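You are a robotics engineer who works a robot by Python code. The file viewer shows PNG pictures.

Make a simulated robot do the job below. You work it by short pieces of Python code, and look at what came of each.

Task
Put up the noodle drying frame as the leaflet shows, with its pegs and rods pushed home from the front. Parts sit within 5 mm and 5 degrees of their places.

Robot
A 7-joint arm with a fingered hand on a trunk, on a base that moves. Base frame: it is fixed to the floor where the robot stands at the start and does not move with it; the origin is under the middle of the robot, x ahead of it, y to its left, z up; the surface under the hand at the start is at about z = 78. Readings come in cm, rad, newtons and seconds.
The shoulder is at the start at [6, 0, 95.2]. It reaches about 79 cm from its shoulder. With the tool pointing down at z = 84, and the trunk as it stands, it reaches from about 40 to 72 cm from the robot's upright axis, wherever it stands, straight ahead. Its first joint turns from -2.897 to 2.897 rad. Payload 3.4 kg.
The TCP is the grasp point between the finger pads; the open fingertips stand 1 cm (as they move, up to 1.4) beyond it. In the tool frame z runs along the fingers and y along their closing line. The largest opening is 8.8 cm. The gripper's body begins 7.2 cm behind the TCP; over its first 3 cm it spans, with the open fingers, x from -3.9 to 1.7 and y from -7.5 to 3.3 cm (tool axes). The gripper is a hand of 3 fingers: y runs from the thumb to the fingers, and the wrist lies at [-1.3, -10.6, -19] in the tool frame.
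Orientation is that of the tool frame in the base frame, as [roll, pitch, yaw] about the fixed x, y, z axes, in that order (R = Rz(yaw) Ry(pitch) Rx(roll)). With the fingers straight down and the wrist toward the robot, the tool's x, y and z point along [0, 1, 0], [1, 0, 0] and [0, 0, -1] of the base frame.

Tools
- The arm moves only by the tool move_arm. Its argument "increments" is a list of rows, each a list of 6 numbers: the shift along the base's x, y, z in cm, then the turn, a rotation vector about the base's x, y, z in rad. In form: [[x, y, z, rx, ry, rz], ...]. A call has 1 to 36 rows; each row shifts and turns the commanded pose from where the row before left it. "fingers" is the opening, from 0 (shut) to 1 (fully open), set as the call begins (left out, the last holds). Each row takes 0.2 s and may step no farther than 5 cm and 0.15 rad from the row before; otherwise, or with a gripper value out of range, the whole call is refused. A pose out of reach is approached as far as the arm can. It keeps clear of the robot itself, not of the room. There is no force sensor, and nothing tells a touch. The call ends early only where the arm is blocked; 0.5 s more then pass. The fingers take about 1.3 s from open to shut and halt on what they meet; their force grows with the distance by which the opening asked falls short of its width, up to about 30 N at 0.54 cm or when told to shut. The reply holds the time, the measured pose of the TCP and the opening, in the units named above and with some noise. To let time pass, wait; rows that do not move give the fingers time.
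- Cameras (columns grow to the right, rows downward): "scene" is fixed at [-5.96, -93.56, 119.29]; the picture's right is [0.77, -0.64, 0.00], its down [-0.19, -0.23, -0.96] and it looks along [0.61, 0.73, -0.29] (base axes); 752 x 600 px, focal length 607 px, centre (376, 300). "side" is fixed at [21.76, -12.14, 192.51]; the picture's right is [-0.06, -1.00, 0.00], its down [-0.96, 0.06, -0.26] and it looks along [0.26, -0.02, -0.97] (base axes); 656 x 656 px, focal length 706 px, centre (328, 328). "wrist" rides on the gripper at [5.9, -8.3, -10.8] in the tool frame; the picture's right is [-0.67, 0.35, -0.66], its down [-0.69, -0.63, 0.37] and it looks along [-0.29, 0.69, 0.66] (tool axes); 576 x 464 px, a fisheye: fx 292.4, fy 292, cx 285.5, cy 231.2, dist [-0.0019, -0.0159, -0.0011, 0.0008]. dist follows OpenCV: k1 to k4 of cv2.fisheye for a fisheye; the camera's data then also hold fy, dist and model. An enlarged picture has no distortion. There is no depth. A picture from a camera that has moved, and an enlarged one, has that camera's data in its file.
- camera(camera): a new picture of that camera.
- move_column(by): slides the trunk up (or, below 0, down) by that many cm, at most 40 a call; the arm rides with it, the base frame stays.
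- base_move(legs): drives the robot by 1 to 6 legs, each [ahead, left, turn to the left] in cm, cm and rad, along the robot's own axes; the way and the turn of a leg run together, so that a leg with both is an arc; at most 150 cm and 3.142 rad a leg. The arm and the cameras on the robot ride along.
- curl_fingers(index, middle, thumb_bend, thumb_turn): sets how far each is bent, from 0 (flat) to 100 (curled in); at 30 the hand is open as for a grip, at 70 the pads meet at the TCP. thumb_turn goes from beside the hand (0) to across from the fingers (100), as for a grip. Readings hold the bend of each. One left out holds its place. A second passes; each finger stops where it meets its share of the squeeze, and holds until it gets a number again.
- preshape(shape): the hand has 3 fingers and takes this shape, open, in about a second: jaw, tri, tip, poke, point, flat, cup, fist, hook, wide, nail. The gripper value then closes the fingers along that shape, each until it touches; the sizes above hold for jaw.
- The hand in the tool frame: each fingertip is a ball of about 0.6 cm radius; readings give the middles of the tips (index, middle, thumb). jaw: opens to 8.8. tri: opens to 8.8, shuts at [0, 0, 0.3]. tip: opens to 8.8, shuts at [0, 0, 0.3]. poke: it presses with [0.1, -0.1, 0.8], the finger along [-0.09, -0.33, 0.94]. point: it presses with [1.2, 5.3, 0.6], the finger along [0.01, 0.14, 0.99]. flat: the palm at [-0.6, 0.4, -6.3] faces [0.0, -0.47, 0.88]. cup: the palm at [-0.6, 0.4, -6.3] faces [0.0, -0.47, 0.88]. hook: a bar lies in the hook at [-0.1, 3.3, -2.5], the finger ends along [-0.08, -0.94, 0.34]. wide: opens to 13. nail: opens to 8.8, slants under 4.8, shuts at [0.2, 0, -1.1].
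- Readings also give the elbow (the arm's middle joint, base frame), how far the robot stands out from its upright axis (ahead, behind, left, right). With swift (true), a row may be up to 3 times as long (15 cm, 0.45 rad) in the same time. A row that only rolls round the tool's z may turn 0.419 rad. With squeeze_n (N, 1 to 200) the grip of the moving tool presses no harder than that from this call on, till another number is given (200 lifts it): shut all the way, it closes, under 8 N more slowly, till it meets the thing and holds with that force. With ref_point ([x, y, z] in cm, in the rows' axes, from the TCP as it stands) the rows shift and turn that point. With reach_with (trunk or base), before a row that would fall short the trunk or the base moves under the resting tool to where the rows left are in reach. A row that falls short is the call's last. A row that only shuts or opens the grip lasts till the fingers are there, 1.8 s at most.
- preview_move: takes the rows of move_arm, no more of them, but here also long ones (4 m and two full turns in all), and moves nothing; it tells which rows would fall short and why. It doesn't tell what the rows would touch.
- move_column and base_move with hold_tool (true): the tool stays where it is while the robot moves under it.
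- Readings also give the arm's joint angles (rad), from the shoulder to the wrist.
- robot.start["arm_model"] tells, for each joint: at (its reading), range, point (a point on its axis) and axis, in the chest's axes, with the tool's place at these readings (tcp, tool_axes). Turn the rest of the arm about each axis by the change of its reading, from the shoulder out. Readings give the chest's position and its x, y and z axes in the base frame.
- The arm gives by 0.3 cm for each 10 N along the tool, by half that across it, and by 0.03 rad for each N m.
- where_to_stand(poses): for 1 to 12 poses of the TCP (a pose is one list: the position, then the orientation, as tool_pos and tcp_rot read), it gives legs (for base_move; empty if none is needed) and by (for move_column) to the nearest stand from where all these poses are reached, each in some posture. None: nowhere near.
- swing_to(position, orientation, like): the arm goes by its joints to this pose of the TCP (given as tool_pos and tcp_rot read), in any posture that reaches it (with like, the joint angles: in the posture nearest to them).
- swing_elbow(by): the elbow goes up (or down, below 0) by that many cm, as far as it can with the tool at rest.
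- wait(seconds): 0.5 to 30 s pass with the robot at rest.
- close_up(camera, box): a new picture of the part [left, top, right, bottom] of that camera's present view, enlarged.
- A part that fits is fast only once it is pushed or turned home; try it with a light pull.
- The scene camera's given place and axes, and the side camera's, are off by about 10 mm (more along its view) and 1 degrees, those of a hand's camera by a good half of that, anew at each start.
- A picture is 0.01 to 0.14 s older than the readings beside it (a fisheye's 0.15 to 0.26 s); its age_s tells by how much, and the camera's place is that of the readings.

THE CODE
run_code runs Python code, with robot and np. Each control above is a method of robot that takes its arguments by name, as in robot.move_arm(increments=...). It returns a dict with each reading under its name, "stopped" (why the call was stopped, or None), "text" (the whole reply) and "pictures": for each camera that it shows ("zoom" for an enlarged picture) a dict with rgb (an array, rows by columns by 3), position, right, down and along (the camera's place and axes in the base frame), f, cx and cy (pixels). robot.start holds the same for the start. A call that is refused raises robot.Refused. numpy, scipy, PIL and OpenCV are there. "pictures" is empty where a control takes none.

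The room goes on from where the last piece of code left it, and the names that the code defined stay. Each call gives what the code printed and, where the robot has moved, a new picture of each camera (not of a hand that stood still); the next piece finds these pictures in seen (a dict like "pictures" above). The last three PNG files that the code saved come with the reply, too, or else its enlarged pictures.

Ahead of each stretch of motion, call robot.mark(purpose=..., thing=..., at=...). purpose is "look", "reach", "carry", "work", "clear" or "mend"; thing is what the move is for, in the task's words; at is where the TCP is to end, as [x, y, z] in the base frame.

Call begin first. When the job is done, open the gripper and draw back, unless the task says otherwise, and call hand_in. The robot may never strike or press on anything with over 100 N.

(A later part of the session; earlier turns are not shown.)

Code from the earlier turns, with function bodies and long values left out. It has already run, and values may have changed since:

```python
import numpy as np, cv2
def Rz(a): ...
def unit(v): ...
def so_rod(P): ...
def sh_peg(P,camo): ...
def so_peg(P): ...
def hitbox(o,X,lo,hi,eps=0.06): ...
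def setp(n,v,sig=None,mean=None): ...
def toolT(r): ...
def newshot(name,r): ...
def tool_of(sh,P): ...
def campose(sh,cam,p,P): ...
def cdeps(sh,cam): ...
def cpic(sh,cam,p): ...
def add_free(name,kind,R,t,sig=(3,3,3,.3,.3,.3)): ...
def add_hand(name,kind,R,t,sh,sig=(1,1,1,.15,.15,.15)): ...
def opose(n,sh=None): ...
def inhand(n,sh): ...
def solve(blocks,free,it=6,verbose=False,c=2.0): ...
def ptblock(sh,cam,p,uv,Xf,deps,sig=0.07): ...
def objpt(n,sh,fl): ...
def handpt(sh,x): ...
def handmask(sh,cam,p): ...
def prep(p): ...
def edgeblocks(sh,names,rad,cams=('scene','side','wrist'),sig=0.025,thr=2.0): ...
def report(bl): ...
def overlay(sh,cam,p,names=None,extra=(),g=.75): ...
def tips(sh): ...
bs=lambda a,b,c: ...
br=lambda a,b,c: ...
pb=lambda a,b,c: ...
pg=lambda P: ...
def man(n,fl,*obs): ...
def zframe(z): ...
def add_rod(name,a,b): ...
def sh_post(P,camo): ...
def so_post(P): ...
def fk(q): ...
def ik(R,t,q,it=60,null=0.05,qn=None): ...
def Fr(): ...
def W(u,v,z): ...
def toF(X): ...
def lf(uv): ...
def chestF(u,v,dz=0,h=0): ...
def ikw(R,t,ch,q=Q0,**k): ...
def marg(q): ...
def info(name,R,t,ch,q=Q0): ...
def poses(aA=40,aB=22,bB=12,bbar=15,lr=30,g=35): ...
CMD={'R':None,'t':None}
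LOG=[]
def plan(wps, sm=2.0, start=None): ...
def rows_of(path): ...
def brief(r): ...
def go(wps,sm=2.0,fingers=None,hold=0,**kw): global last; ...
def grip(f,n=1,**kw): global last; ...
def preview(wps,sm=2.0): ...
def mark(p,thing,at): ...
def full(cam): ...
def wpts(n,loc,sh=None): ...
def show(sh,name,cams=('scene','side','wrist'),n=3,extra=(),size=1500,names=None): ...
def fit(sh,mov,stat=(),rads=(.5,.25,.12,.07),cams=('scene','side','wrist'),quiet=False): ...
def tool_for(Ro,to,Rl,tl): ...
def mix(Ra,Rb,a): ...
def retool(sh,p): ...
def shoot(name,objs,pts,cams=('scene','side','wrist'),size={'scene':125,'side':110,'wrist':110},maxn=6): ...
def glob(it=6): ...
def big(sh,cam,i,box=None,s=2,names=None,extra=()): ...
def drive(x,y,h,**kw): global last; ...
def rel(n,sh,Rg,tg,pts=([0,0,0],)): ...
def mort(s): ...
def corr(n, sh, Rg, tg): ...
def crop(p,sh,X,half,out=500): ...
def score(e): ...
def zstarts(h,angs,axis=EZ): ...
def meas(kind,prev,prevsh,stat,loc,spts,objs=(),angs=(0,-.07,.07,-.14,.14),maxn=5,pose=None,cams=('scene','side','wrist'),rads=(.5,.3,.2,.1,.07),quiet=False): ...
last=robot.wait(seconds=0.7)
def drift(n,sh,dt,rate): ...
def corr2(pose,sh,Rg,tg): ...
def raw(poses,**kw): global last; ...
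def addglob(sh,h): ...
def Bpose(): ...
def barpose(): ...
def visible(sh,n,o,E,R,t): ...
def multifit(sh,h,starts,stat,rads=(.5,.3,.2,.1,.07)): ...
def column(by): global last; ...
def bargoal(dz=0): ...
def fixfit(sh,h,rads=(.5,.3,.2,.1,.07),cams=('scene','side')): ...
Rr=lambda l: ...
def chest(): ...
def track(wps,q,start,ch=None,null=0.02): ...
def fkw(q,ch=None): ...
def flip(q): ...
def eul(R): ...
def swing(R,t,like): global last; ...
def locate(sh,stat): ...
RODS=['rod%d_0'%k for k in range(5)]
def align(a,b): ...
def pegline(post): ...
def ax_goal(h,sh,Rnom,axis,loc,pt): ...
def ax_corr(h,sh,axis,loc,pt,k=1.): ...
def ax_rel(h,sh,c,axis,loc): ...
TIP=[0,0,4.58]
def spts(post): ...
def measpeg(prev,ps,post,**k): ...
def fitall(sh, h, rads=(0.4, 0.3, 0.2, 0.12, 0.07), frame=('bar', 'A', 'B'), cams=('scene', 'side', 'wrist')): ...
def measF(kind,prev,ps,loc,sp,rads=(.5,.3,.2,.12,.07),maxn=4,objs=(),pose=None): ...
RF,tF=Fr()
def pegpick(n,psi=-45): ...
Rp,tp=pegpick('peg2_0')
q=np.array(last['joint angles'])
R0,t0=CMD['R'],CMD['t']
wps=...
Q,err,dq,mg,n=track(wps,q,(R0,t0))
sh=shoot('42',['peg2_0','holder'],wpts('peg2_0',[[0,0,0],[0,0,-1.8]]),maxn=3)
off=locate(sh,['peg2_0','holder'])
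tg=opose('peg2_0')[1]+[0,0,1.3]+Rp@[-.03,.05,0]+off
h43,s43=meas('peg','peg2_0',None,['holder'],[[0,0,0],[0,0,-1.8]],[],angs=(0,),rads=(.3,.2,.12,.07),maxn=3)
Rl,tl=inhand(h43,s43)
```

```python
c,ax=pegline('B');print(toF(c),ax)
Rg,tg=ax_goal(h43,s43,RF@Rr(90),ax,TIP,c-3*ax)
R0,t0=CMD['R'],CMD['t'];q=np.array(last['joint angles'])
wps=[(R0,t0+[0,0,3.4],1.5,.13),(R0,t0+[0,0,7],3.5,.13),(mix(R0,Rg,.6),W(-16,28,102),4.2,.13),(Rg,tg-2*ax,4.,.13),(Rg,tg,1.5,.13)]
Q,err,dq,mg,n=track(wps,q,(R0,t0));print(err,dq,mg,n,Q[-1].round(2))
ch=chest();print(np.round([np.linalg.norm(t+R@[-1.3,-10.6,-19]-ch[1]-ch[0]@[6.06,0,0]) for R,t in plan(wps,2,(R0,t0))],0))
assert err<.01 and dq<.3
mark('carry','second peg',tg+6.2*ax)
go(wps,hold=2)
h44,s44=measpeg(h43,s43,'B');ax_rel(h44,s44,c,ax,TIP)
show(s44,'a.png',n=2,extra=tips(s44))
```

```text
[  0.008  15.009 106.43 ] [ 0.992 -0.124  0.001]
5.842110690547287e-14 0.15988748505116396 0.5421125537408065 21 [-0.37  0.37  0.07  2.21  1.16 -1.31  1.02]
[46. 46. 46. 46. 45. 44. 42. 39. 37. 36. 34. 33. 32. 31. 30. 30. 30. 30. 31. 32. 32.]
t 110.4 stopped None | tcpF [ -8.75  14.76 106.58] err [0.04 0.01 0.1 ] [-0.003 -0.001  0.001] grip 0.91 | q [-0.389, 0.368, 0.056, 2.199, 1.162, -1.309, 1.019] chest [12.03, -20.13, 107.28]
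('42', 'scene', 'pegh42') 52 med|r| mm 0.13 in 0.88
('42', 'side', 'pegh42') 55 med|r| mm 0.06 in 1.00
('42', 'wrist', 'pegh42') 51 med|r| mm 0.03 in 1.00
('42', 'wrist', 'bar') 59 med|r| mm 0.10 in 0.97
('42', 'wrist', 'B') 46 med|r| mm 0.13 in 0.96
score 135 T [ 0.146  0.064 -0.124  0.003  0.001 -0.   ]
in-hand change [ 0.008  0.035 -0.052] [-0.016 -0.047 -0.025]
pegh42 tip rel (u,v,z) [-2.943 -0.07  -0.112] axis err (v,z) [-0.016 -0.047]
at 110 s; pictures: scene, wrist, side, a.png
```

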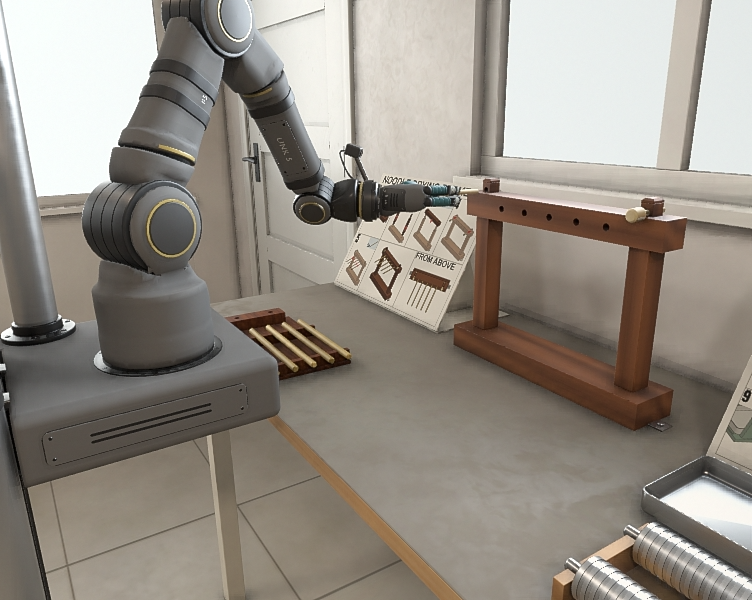

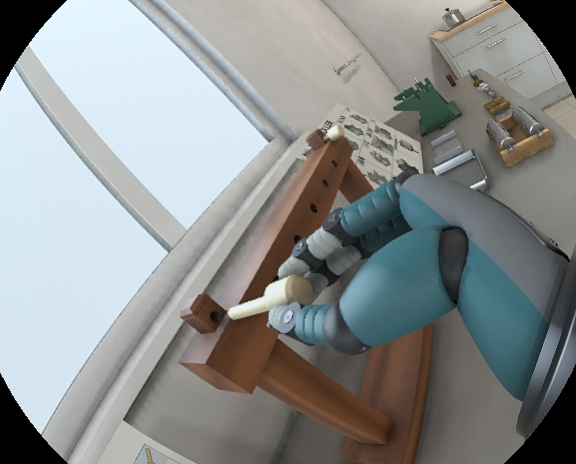

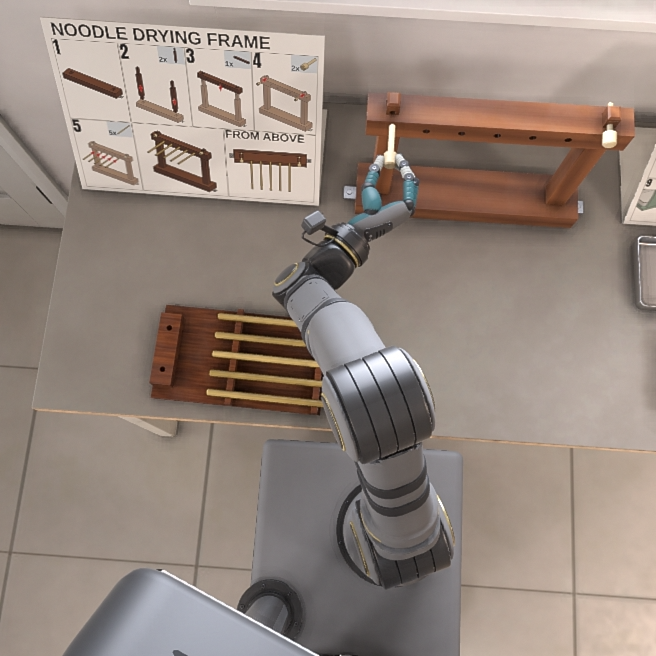

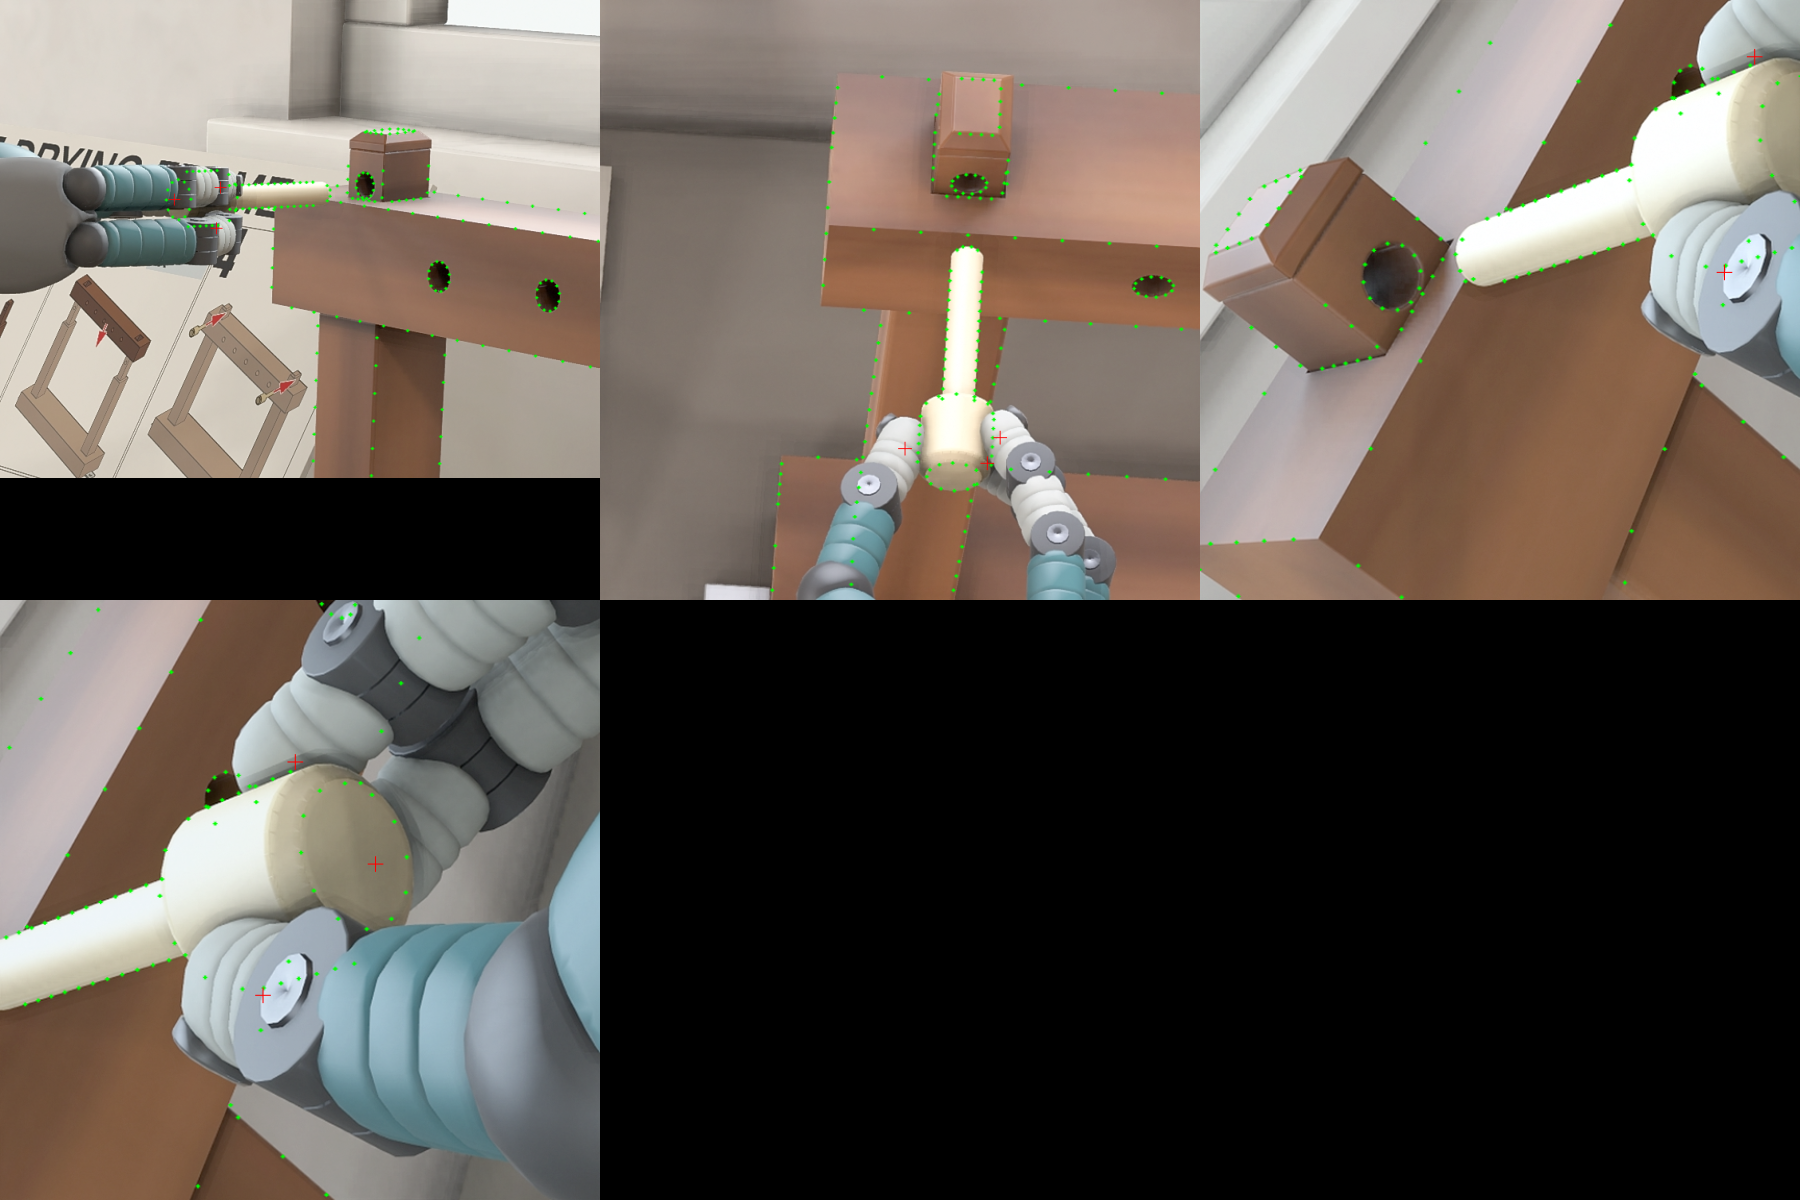

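```python
R1,t1=ax_corr(h44,s44,ax,TIP,c-2.6*ax+[0,0,.04]);R2,t2=ax_corr(h44,s44,ax,TIP,c-1.35*ax+[0,0,.02])
go([(R1,t1,.5,.03),(R2,t2,.7,.05)],sm=1.,hold=2)
h45,s45=measpeg(h44,s44,'B');ax_rel(h45,s45,c,ax,TIP)
show(s45,'a.png',n=1,extra=tips(s45))
```

```text
t 112.0 stopped None | tcpF [ -7.2   14.77 106.45] err [0.01 0.06 0.11] [ 0.001  0.003 -0.002] grip 0.93 | q [-0.377, 0.431, 0.04, 2.143, 1.108, -1.314, 1.065] chest [12.04, -20.13, 107.28]
('43', 'scene', 'pegh43') 55 med|r| mm 0.09 in 1.00
('43', 'side', 'pegh43') 55 med|r| mm 0.05 in 1.00
('43', 'wrist', 'pegh43') 51 med|r| mm 0.04 in 1.00
('43', 'wrist', 'bar') 48 med|r| mm 0.09 in 0.90
('43', 'wrist', 'B') 37 med|r| mm 0.13 in 0.97
score 142 T [0.207 0.051 0.005 0.002 0.002 0.001]
in-hand change [ 0.009 -0.016 -0.025] [-0.001 -0.001 -0.047]
pegh43 tip rel (u,v,z) [-1.279  0.001 -0.026] axis err (v,z) [-0.002 -0.006]
at 112 s; pictures: scene, wrist, side, a.png
```

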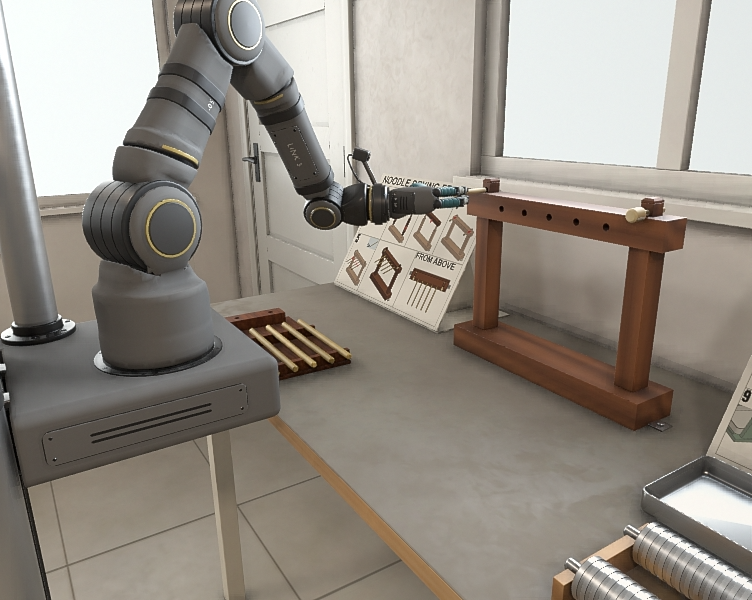

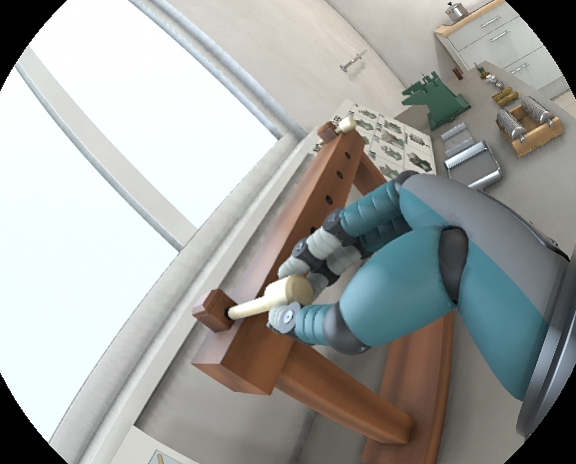

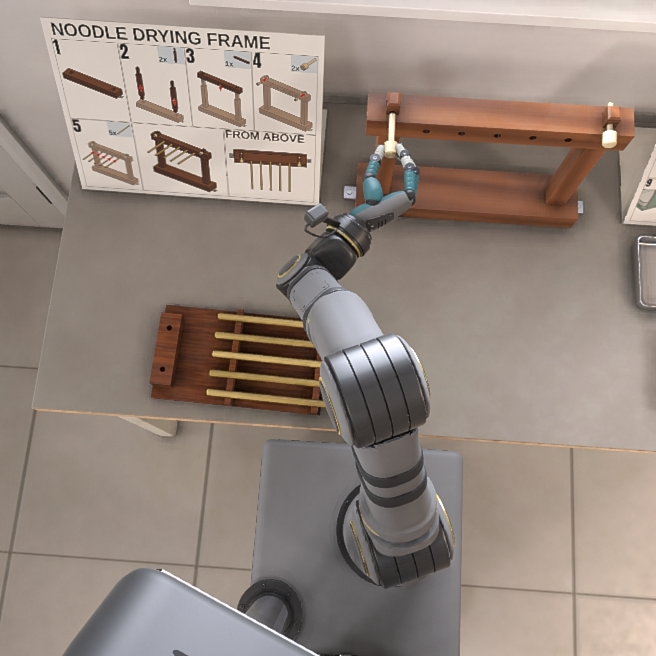

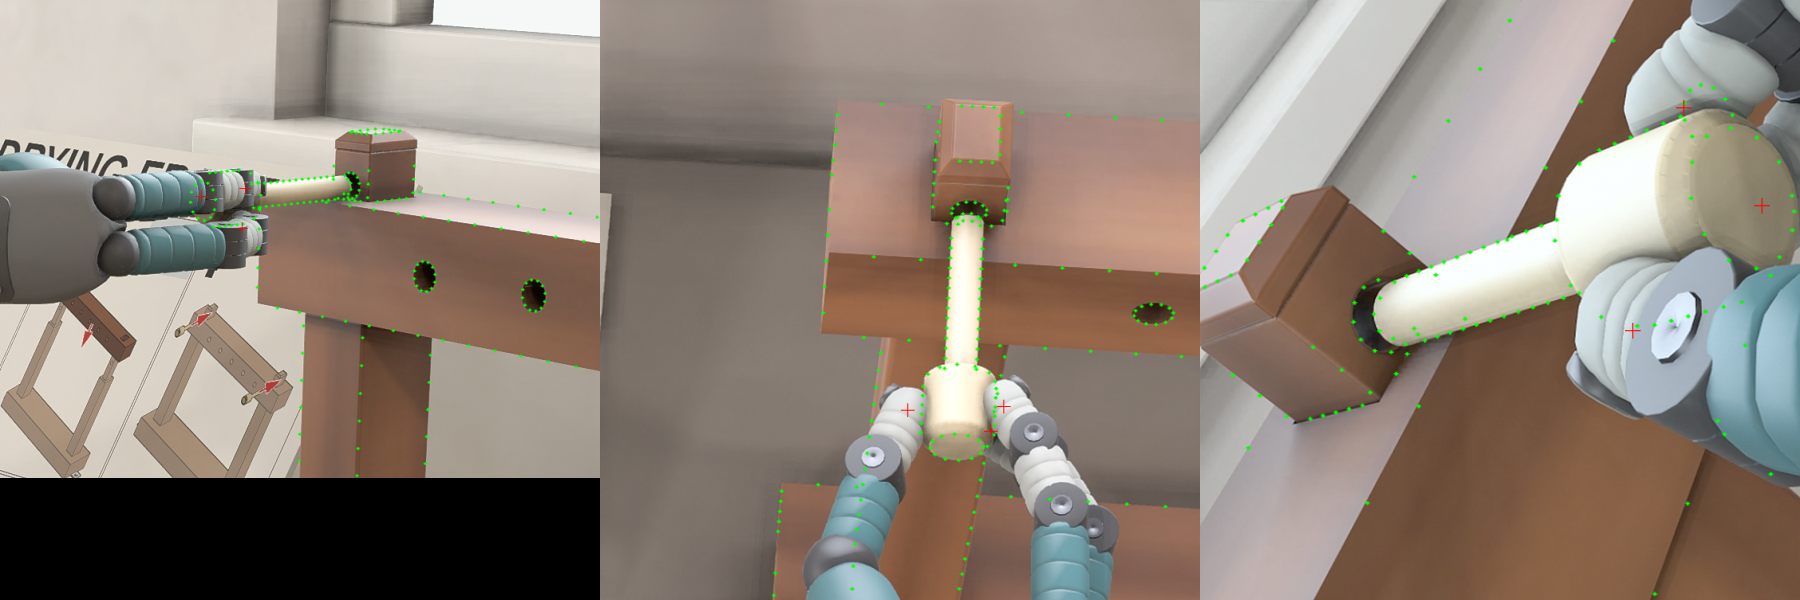

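```python
R0,t0=CMD['R'],CMD['t'];tg=t0+3.78*ax
mark('work','second peg',tg)
go([(R0,t0+.7*ax,.35,.05),(R0,t0+3.2*ax,.8,.05),(R0,tg,.35,.05)],sm=1.,hold=2)
h46,s46=measF('peg',h45,s45,[[0,0,4],[0,0,-1]],spts('B')+spts('A')[:1])
show(s46,'a.png',n=1,extra=tips(s46))
```

```text
t 114.1 stopped None | tcpF [ -3.42  14.63 106.44] err [-0.01 -0.1   0.09] [ 0.001  0.003 -0.002] grip 0.91 | q [-0.353, 0.52, 0.023, 1.99, 1.091, -1.262, 1.019] chest [12.04, -20.13, 107.28]
bar shift L [0.09 0.03 0.  ] R [0.03 0.03 0.  ] rot [-0.     0.001 -0.002]
pegh44 in bar frame: origin [-2.168 15.041  4.48 ] axis [ 1.     0.    -0.004]
score 631 T [ 0.134  0.059  0.057  0.002  0.001 -0.   ]
in hand [-0.004 -0.177  1.195] [-0.009  0.012  1.   ]
at 114 s; pictures: scene, wrist, side, a.png
```

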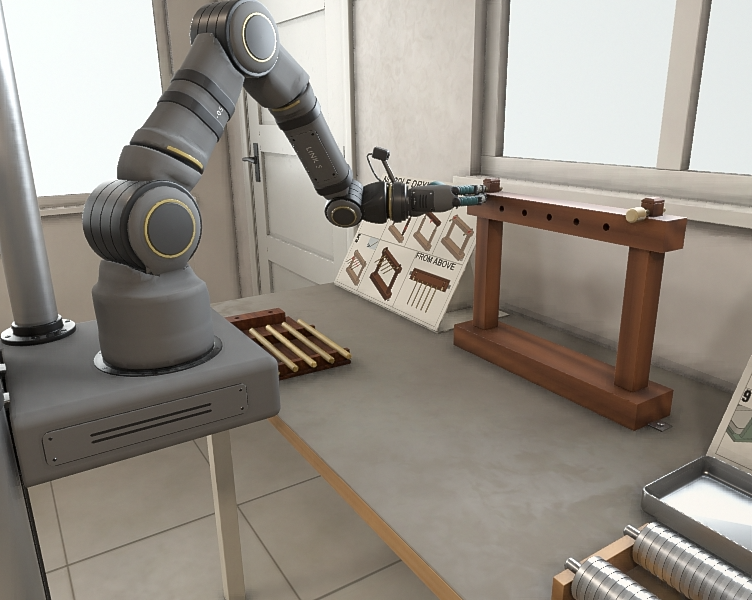

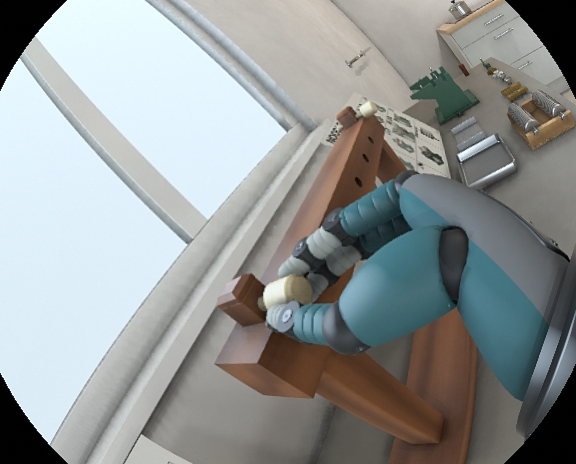

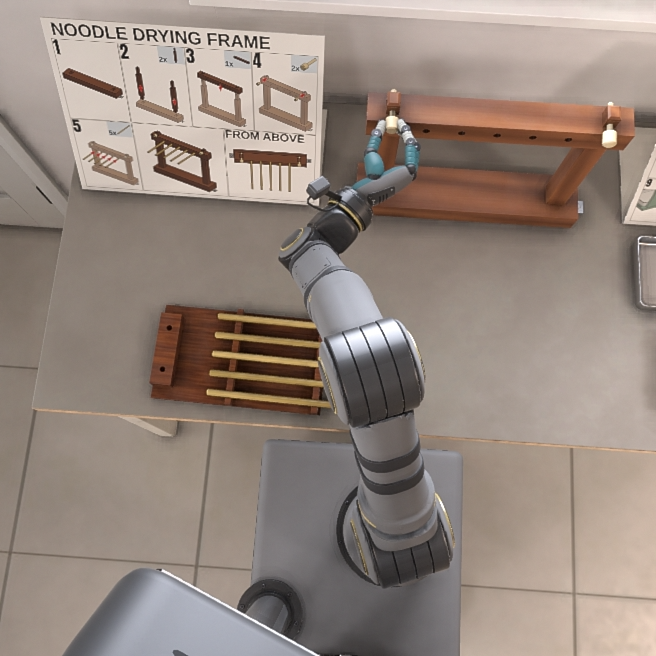

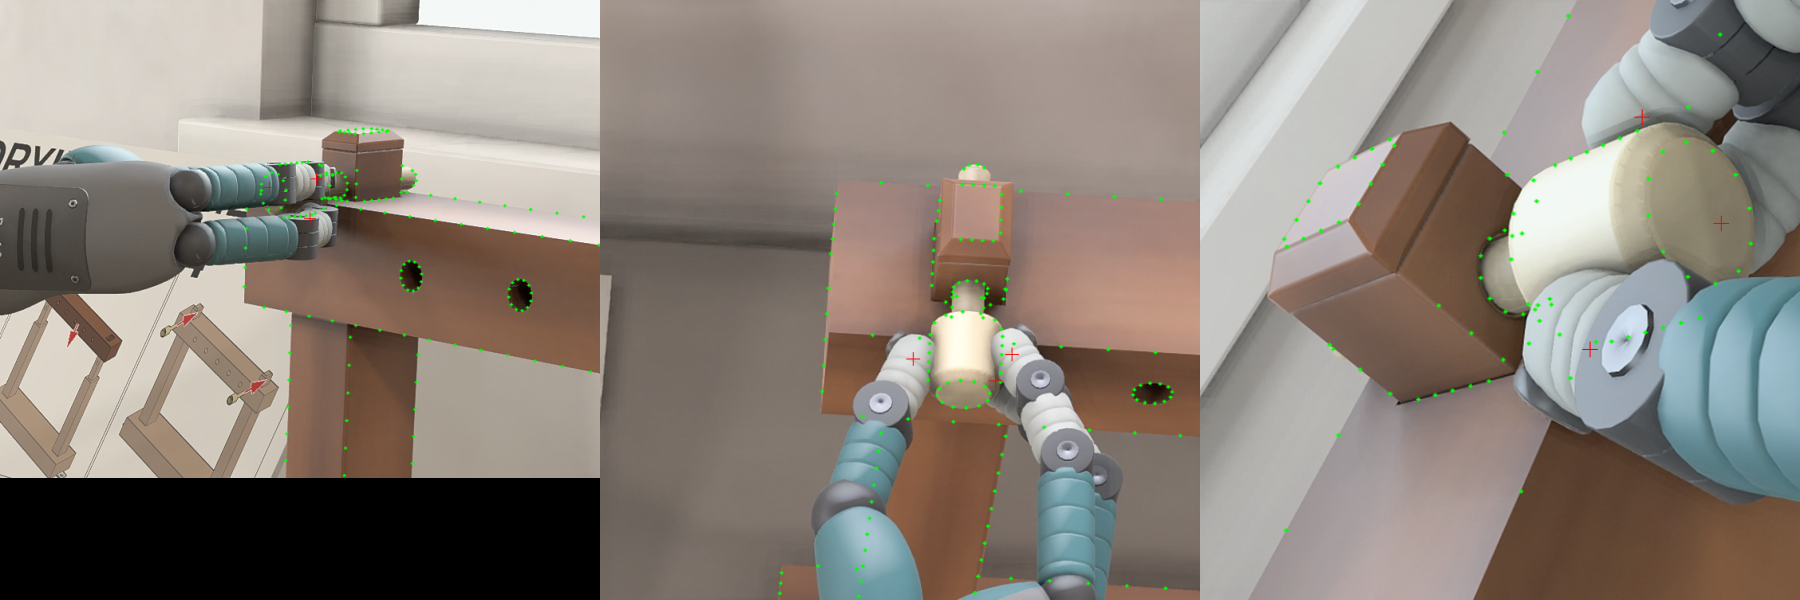

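```python
def rodpick(n,l,g=7.3,oy=0.):
    R,t=opose(n);a=-R[:,2];a=unit(a*[1,1,0]);RF=Fr()[0]
    Rk=align(RF[:,1],a)@RF@Rz(pi/2)@Rr(l);p=t-R[:,2]*(10.5-g)
    return Rk,p-Rk@[0,-oy,.35]
def rodplace(k,l,g=7.3,uin=1.4):
    RF=Fr()[0];R=RF@Rr(l);return R,W(uin-g,5*k,103.98)-R@[0,0,.35]
pi=np.pi
for st in[(-62.8,11.3),(-62.8,3),(-62.8,-2)]:
  for l in(15,25):
    ch=chestF(*st,dz=12);print('stand',st,'l',l)
    for nm,q0 in[('-',[-.8,.5,.3,2.,2.3,-1.2,-.8])]:
        for n in(RODS[0],RODS[4]): info(nm+n,*rodpick(n,l),ch,np.array(q0))
        for k in(-2,2): info(nm+'h%d'%k,*rodplace(k,l),ch,np.array([0,.5,0,1.3,2.2,-1.2,-.8]))
    for nm,q0 in[('+',[-.8,.3,0,2.,-.5,1.,1.5])]:
        for n in(RODS[0],RODS[4]): info(nm+n,*rodpick(n,l),ch,np.array(q0))
        for k in(-2,2): info(nm+'h%d'%k,*rodplace(k,l),ch,np.array([0,.5,0,1.3,-.8,1.,1.9]))
print([(j['range']) for j in robot.start['arm_model']['joints']] if 'joints' in robot.start['arm_model'] else robot.start['arm_model'])
```

```text
stand (-62.8, 11.3) l 15
-rod0_0    e 0.00 d 27.6 marg 1.49 [-0.5   0.52  0.15  2.39  0.58 -0.51  0.12] wrist [-36.  27.  99.] elb [-43.  19. 128.]
-rod4_0    e 10.54 d 20.1 marg 1.29 [-0.88  0.4   0.22  2.57  0.9  -0.72  0.27] wrist [-49.  28.  99.] elb [-49.  22. 130.]
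-h-2       e 0.00 d 48.3 marg 0.77 [ 0.67  0.56  0.62  1.4   2.09 -1.12 -1.25] wrist [-12.   1. 122.] elb [-43.   3. 128.]
-h2        e 0.00 d 48.0 marg 0.63 [ 0.2   0.53  0.56  1.41  2.15 -1.38 -0.92] wrist [-12.  21. 122.] elb [-41.  10. 128.]
+rod0_0    e 0.00 d 27.6 marg 0.47 [ 0.51  1.13  1.11  2.39 -2.39  1.05  2.36] wrist [-36.  27.  99.] elb [-34.   2. 117.]
+rod4_0    e 9.31 d 20.1 marg 0.31 [ 0.31  1.19  1.12  2.57 -2.41  1.44  2.7 ] wrist [-49.  28.  99.] elb [-32.   7. 116.]
+h-2       e 0.00 d 48.3 marg 1.06 [ 0.15  0.49 -0.12  1.39 -0.64  0.95  1.72] wrist [-12.   1. 122.] elb [-42.   9. 129.]
+h2        e 0.00 d 48.0 marg 0.79 [-0.33  0.48 -0.17  1.41 -0.65  1.22  2.06] wrist [-12.  21. 122.] elb [-42.  16. 129.]
stand (-62.8, 11.3) l 25
-rod0_0    e 0.00 d 26.3 marg 1.38 [-0.32  0.56  0.23  2.45  0.19 -0.63  0.45] wrist [-36.  24.  97.] elb [-41.  17. 127.]
-rod4_0    e 18.30 d 18.3 marg 1.15 [-0.8   0.41  0.21  2.57  0.55 -0.86  0.6 ] wrist [-49.  25.  97.] elb [-48.  21. 130.]
-h-2       e 0.00 d 45.0 marg 0.76 [ 0.64  0.42  0.48  1.59  2.1  -0.87 -1.08] wrist [-15.   1. 121.] elb [-45.   5. 130.]
-h2        e 0.00 d 44.7 marg 0.74 [ 0.14  0.41  0.45  1.61  2.12 -1.18 -0.73] wrist [-15.  21. 121.] elb [-44.  11. 130.]
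+rod0_0    e 0.00 d 26.3 marg 1.20 [-1.51  0.86 -0.87  2.45 -0.34 -0.69  1.61] wrist [-36.  24.  97.] elb [-53.  32. 123.]
+rod4_0    e 16.69 d 18.3 marg 0.10 [ 0.55  1.34  1.03  2.57 -2.76  1.43  2.66] wrist [-49.  25.  97.] elb [-33.   0. 111.]
+h-2       e 0.00 d 45.0 marg 1.10 [ 0.09  0.39 -0.19  1.59 -0.71  0.73  1.9 ] wrist [-15.   1. 121.] elb [-44.   9. 130.]
+h2        e 0.00 d 44.7 marg 0.72 [-0.4   0.38 -0.22  1.61 -0.76  1.04  2.28] wrist [-15.  21. 121.] elb [-45.  16. 130.]
stand (-62.8, 3) l 15
-rod0_0    e 0.00 d 33.1 marg 1.44 [-0.76  0.62  0.11  2.16  1.01 -0.47 -0.14] wrist [-36.  27.  99.] elb [-44.  15. 127.]
-rod4_0    e 0.00 d 27.3 marg 1.32 [-1.02  0.52  0.23  2.4   1.22 -0.68  0.02] wrist [-49.  28.  99.] elb [-49.  17. 128.]
-h-2       e 0.00 d 47.1 marg 0.73 [ 0.48  0.5   0.57  1.47  2.14 -1.2  -1.1 ] wrist [-12.   1. 122.] elb [-43.  -2. 129.]
-h2        e 0.00 d 50.2 marg 0.48 [-0.02  0.64  0.56  1.26  2.14 -1.53 -0.83] wrist [-12.  21. 122.] elb [-39.   5. 126.]
+rod0_0    e 0.00 d 33.1 marg 0.42 [-0.03  0.9   0.87  2.16 -2.15  0.88  2.58] wrist [-36.  27.  99.] elb [-35.   6. 122.]
+rod4_0    e 0.00 d 27.3 marg 0.12 [-0.23  0.9   0.98  2.4  -2.08  1.18  2.88] wrist [-49.  28.  99.] elb [-36.  11. 122.]
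+h-2       e 0.00 d 47.1 marg 0.96 [-0.05  0.44 -0.13  1.47 -0.67  1.05  1.89] wrist [-12.   1. 122.] elb [-42.   3. 129.]
+h2        e 0.00 d 50.2 marg 0.65 [-0.53  0.59 -0.23  1.26 -0.58  1.35  2.14] wrist [-12.  21. 122.] elb [-41.  11. 127.]
stand (-62.8, 3) l 25
-rod0_0    e 0.00 d 31.2 marg 1.42 [-0.6   0.64  0.2   2.24  0.55 -0.56  0.3 ] wrist [-36.  24.  97.] elb [-42.  14. 126.]
-rod4_0    e 0.00 d 25.0 marg 1.24 [-0.98  0.55  0.22  2.49  0.86 -0.76  0.43] wrist [-49.  25.  97.] elb [-48.  17. 128.]
-h-2       e 0.00 d 43.8 marg 0.73 [ 0.4   0.36  0.42  1.66  2.13 -0.96 -0.92] wrist [-15.   1. 121.] elb [-45.  -1. 130.]
-h2        e 0.00 d 47.1 marg 0.65 [-0.04  0.51  0.49  1.47  2.11 -1.36 -0.63] wrist [-15.  21. 121.] elb [-41.   5. 128.]
+rod0_0    e 0.00 d 31.2 marg 1.17 [-1.63  0.89 -0.83  2.24 -0.27 -0.44  1.7 ] wrist [-36.  24.  97.] elb [-56.  25. 122.]
+rod4_0    e 0.00 d 25.0 marg 0.26 [ 0.12  1.39  1.13  2.49 -2.53  1.49  2.75] wrist [-49.  25.  97.] elb [-31.   3. 111.]
+h-2       e 0.00 d 43.8 marg 0.91 [-0.11  0.34 -0.21  1.66 -0.77  0.84  2.1 ] wrist [-15.   1. 121.] elb [-45.   4. 131.]
+h2        e 0.00 d 47.1 marg 0.65 [-0.61  0.48 -0.27  1.47 -0.69  1.18  2.35] wrist [-15.  21. 121.] elb [-44.  11. 129.]
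stand (-62.8, -2) l 15
-rod0_0    e 0.00 d 36.9 marg 1.36 [-0.84  0.7   0.13  1.99  1.28 -0.48 -0.36] wrist [-36.  27.  99.] elb [-44.  13. 125.]
-rod4_0    e 0.00 d 31.9 marg 1.30 [-1.05  0.61  0.27  2.21  1.39 -0.7  -0.16] wrist [-49.  28.  99.] elb [-49.  14. 127.]
-h-2       e 0.00 d 47.1 marg 0.72 [ 0.36  0.5   0.56  1.47  2.15 -1.27 -1.02] wrist [-12.   1. 122.] elb [-42.  -6. 129.]
-h2        e 0.00 d 52.2 marg 0.38 [-0.16  0.73  0.54  1.11  2.13 -1.63 -0.79] wrist [-12.  21. 122.] elb [-38.   3. 125.]
+rod0_0    e 0.00 d 36.9 marg 0.28 [-0.65  0.72  0.34  1.99 -1.9   0.58  2.72] wrist [-36.  27.  99.] elb [-42.  11. 125.]
+rod4_0    e 0.00 d 31.9 marg 0.00 [-1.17  0.6   0.14  2.21 -1.72  0.64  3.  ] wrist [-49.  28.  99.] elb [-50.  14. 127.]
+h-2       e 0.00 d 47.1 marg 0.89 [-0.17  0.44 -0.15  1.47 -0.67  1.12  1.97] wrist [-12.   1. 122.] elb [-43.  -0. 129.]
+h2        e 0.00 d 52.2 marg 0.56 [-0.63  0.69 -0.27  1.11 -0.52  1.45  2.16] wrist [-12.  21. 122.] elb [-41.   8. 125.]
stand (-62.8, -2) l 25
-rod0_0    e 0.00 d 34.8 marg 1.36 [-0.75  0.7   0.16  2.09  0.77 -0.51  0.17] wrist [-36.  24.  97.] elb [-43.  11. 125.]
-rod4_0    e 0.00 d 29.5 marg 1.29 [-1.06  0.61  0.22  2.32  1.03 -0.71  0.28] wrist [-49.  25.  97.] elb [-49.  14. 127.]
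-h-2       e 0.00 d 43.8 marg 0.73 [ 0.28  0.36  0.42  1.66  2.13 -1.05 -0.84] wrist [-15.   1. 121.] elb [-45.  -4. 130.]
-h2        e 0.00 d 49.2 marg 0.54 [-0.16  0.61  0.5   1.33  2.1  -1.46 -0.59] wrist [-15.  21. 121.] elb [-40.   2. 127.]
+rod0_0    e 0.00 d 34.8 marg 1.13 [-1.66  0.93 -0.8   2.09 -0.27 -0.3   1.76] wrist [-36.  24.  97.] elb [-56.  20. 121.]
+rod4_0    e 0.00 d 29.5 marg 0.23 [-0.08  1.35  1.15  2.32 -2.41  1.44  2.77] wrist [-49.  25.  97.] elb [-31.   3. 112.]
+h-2       e 0.00 d 43.8 marg 0.81 [-0.24  0.34 -0.21  1.66 -0.78  0.93  2.19] wrist [-15.   1. 121.] elb [-45.   0. 131.]
+h2        e 0.00 d 49.2 marg 0.63 [-0.72  0.58 -0.32  1.33 -0.62  1.27  2.37] wrist [-15.  21. 121.] elb [-43.   8. 127.]
{'at': [0.25569, -0.36338, -0.15795, 1.93592, 0.23265, 0.97861, -0.49253], 'range': [[-2.86234, 2.86234], [-1.46608, 2.05949], [-2.56563, 2.56563], [0.03491, 2.56563], [-2.86234, 2.86234], [-2.00713, 2.00713], [-3.00197, 3.00197]], 'point': [[6.06, -0.03, -15.32], [6.07, -0.04, 0.03], [3.39, 0.66, 7.33], [0.05, 0.97, 25.58], [9.14, -3.12, 28.93], [28.57, -11.4, 28.79], [32.78, -11.4, 23.19]], 'axis': [[-0.0007, 0.0004, -1.0], [0.2529, 0.9675, 0.0002], [-0.3433, 0.0895, 0.9349], [0.3921, 0.9182, 0.056], [0.9198, -0.3924, -0.0067], [0.3779, 0.881, 0.2847], [0.6012, 0.0004, -0.7991]], 'slides': [False, False, False, False, False, False, False], 'tcp': [39.14, -10.13, 9.8], 'tool_axes': [[0.0, 1.0, 0.0005], [1.0, 0.0, -0.0007], [-0.0007, 0.0005, -1.0]]}
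at 114 s; pictures: none, as the robot has not moved
```

```python
LE,G=6,8.
for st in[(-62.8,11.3),(-62.8,3.5)]:
    ch=chestF(*st,dz=12)
    for n in(RODS[0],RODS[4]): info(n,*rodpick(n,LE,G),ch,np.array([-.8,.5,.3,2.,1.3,-.7,-.3]))
    for k in(-2,2): info('h%d'%k,*rodplace(k,LE,G),ch,np.array([0,.5,.4,1.3,2.2,-1.2,-.8]))
R0,t0=CMD['R'],CMD['t'];q=np.array(last['joint angles'])
Rp,tp=rodpick(RODS[0],LE,G,.25);print(toF(tp))
wps=[(R0,t0-3*ax,1.6,.1),(R0,t0-6*ax,3,.1),(mix(R0,Rp,.6),W(-17,29,97),4.2,.13),(Rp,tp+[0,0,7],4,.13),(Rp,tp+[0,0,3],2,.13)]
Q,err,dq,mg,n=track(wps,q,(R0,t0));print(err,dq,mg,n);print(Q.round(2))
ch=chest();print(np.round([np.linalg.norm(t+R@[-1.3,-10.6,-19]-ch[1]-ch[0]@[6.06,0,0]) for R,t in plan(wps,2,(R0,t0))],0))
print(np.round([toF(t+R@[5.9,-8.3,-10.8]) for R,t in plan(wps,2,(R0,t0))],0))
```

```text
rod0_0     e 0.00 d 28.8 marg 1.51 [-0.57  0.51  0.15  2.34  0.99 -0.5  -0.3 ] wrist [-36.  30. 100.] elb [-44.  20. 128.]
rod4_0     e 4.65 d 21.8 marg 1.29 [-0.8   0.41  0.34  2.57  1.21 -0.72 -0.1 ] wrist [-49.  30. 100.] elb [-48.  22. 130.]
h-2        e 0.00 d 50.6 marg 0.66 [ 0.68  0.68  0.73  1.24  2.03 -1.35 -1.38] wrist [-10.   1. 123.] elb [-41.   1. 126.]
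h2         e 0.00 d 50.3 marg 0.44 [ 0.23  0.65  0.67  1.26  2.13 -1.57 -1.05] wrist [-10.  21. 123.] elb [-39.   9. 126.]
rod0_0     e 0.00 d 34.3 marg 1.43 [-0.68  0.63  0.23  2.11  1.37 -0.56 -0.58] wrist [-36.  30. 100.] elb [-43.  15. 126.]
rod4_0     e 0.00 d 28.7 marg 1.23 [-0.87  0.55  0.4   2.35  1.47 -0.78 -0.33] wrist [-49.  30. 100.] elb [-47.  17. 128.]
h-2        e 0.00 d 49.5 marg 0.59 [ 0.53  0.62  0.71  1.31  2.08 -1.41 -1.23] wrist [-10.   1. 123.] elb [-41.  -3. 127.]
h2         e 0.00 d 52.3 marg 0.32 [-0.    0.73  0.61  1.1   2.14 -1.69 -0.98] wrist [-10.  21. 123.] elb [-37.   5. 125.]
[-24.924  32.51   80.812]
5.222003711209839e-14 0.2047499916431778 0.6751650576701558 24
[[-0.35  0.52  0.02  1.99  1.09 -1.26  1.02]
 [-0.36  0.51  0.02  2.01  1.09 -1.27  1.03]
 [-0.37  0.49  0.02  2.06  1.09 -1.29  1.05]
 [-0.38  0.44  0.03  2.14  1.1  -1.32  1.07]
 [-0.4   0.4   0.04  2.22  1.1  -1.33  1.08]
 [-0.42  0.36  0.04  2.3   1.07 -1.32  1.04]
 [-0.44  0.33  0.05  2.35  1.02 -1.29  0.98]
 [-0.45  0.3   0.05  2.39  0.98 -1.24  0.91]
 [-0.46  0.27  0.06  2.43  0.95 -1.19  0.83]
 [-0.48  0.24  0.06  2.46  0.92 -1.13  0.74]
 [-0.49  0.22  0.07  2.47  0.91 -1.06  0.65]
 [-0.5   0.19  0.08  2.48  0.9  -0.99  0.55]
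 [-0.51  0.17  0.09  2.48  0.91 -0.91  0.44]
 [-0.52  0.16  0.1   2.47  0.93 -0.82  0.32]
 [-0.53  0.15  0.1   2.47  0.95 -0.74  0.2 ]
 [-0.53  0.14  0.1   2.47  0.97 -0.66  0.09]
 [-0.54  0.15  0.1   2.47  1.   -0.59 -0.03]
 [-0.55  0.16  0.1   2.46  1.06 -0.52 -0.18]
 [-0.57  0.18  0.1   2.44  1.16 -0.46 -0.35]
 [-0.59  0.21  0.09  2.41  1.29 -0.41 -0.55]
 [-0.6   0.25  0.09  2.39  1.35 -0.38 -0.67]
 [-0.61  0.32  0.1   2.37  1.27 -0.39 -0.6 ]
 [-0.6   0.37  0.11  2.37  1.17 -0.41 -0.49]
 [-0.59  0.4   0.11  2.36  1.13 -0.42 -0.46]]
[37. 37. 36. 34. 32. 30. 29. 28. 27. 26. 26. 25. 25. 26. 26. 26. 26. 26. 26. 27. 28. 28. 28. 28.]
[[-14.  23. 112.]
 [-15.  23. 112.]
 [-16.  23. 112.]
 [-18.  23. 112.]
 [-20.  23. 112.]
 [-21.  24. 111.]
 [-22.  25. 111.]
 [-23.  26. 110.]
 [-24.  27. 109.]
 [-25.  28. 109.]
 [-25.  29. 108.]
 [-26.  31. 108.]
 [-27.  32. 107.]
 [-27.  33. 106.]
 [-28.  34. 106.]
 [-29.  35. 105.]
 [-30.  35. 104.]
 [-31.  36. 103.]
 [-31.  36. 101.]
 [-32.  37. 100.]
 [-33.  37.  99.]
 [-33.  38.  97.]
 [-33.  38.  96.]
 [-33.  38.  95.]]
at 114 s; pictures: none, as the robot has not moved
```

```python
LE=8
Rp,tp=rodpick(RODS[0],LE,G,.25)
mark('clear','second peg',t0-3*ax)
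grip(.33,n=1)
go([(R0,t0-3*ax,1.6,.1)],sm=1.)
mark('reach','first rod',tp)
wps=[(R0,t0-6*ax,3,.1),(mix(R0,Rp,.6),W(-16,30,97),4.2,.13),(Rp,tp+[0,0,7],4,.13),(Rp,tp+[0,0,3],2,.13)]
go(wps,fingers=.27,hold=2)
def rodpts(n): return wpts(n,[[0,0,-10.5],[0,0,-3],[0,0,10.5]])
sh=shoot('r0',RODS,rodpts(RODS[0])+rodpts(RODS[2])[:2],maxn=4);off=locate(sh,RODS);sr0=sh
show(sh,'a.png',n=2,extra=tips(sh))
```

```text
t 115.5 stopped None | tcpF [ -3.4   14.64 106.42] err [ 0.01 -0.09  0.07] [ 0.001  0.003 -0.002] grip 2.77 | q [-0.353, 0.52, 0.023, 1.99, 1.091, -1.262, 1.019] chest [12.05, -20.14, 107.28]
tips [[0.48, 2.0, 0.44], [-0.96, 2.03, 0.31], [-0.04, -2.25, 0.38]] bend [57.0, 57.0, 57.0, 100.0]
t 116.6 stopped None | tcpF [ -6.28  14.62 106.49] err [ 0.13 -0.12  0.15] [ 0.001  0.003 -0.002] grip 2.8 | q [-0.37, 0.447, 0.037, 2.114, 1.103, -1.304, 1.056] chest [12.04, -20.14, 107.28]
t 121.4 stopped None | tcpF [-24.97  32.48  83.69] err [-0.04 -0.01 -0.12] [ 0.    -0.001 -0.   ] grip 2.35 | q [-0.545, 0.389, 0.14, 2.379, 1.03, -0.417, -0.358] chest [12.02, -20.12, 107.28]
('r0', 'wrist', 'rod0_0') 47 med|r| mm 0.02 in 1.00
('r0', 'wrist', 'rod1_0') 32 med|r| mm 0.03 in 1.00
('r0', 'wrist', 'rod2_0') 21 med|r| mm 0.02 in 1.00
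('r0', 'wrist', 'rod3_0') 12 med|r| mm 0.05 in 1.00
T [-0.037  0.026  0.1    0.002  0.     0.   ] cmd-tool [ 0.065 -0.042 -0.043] [-0.003  0.    -0.002]
at 121 s; pictures: scene, wrist, side, a.png
```

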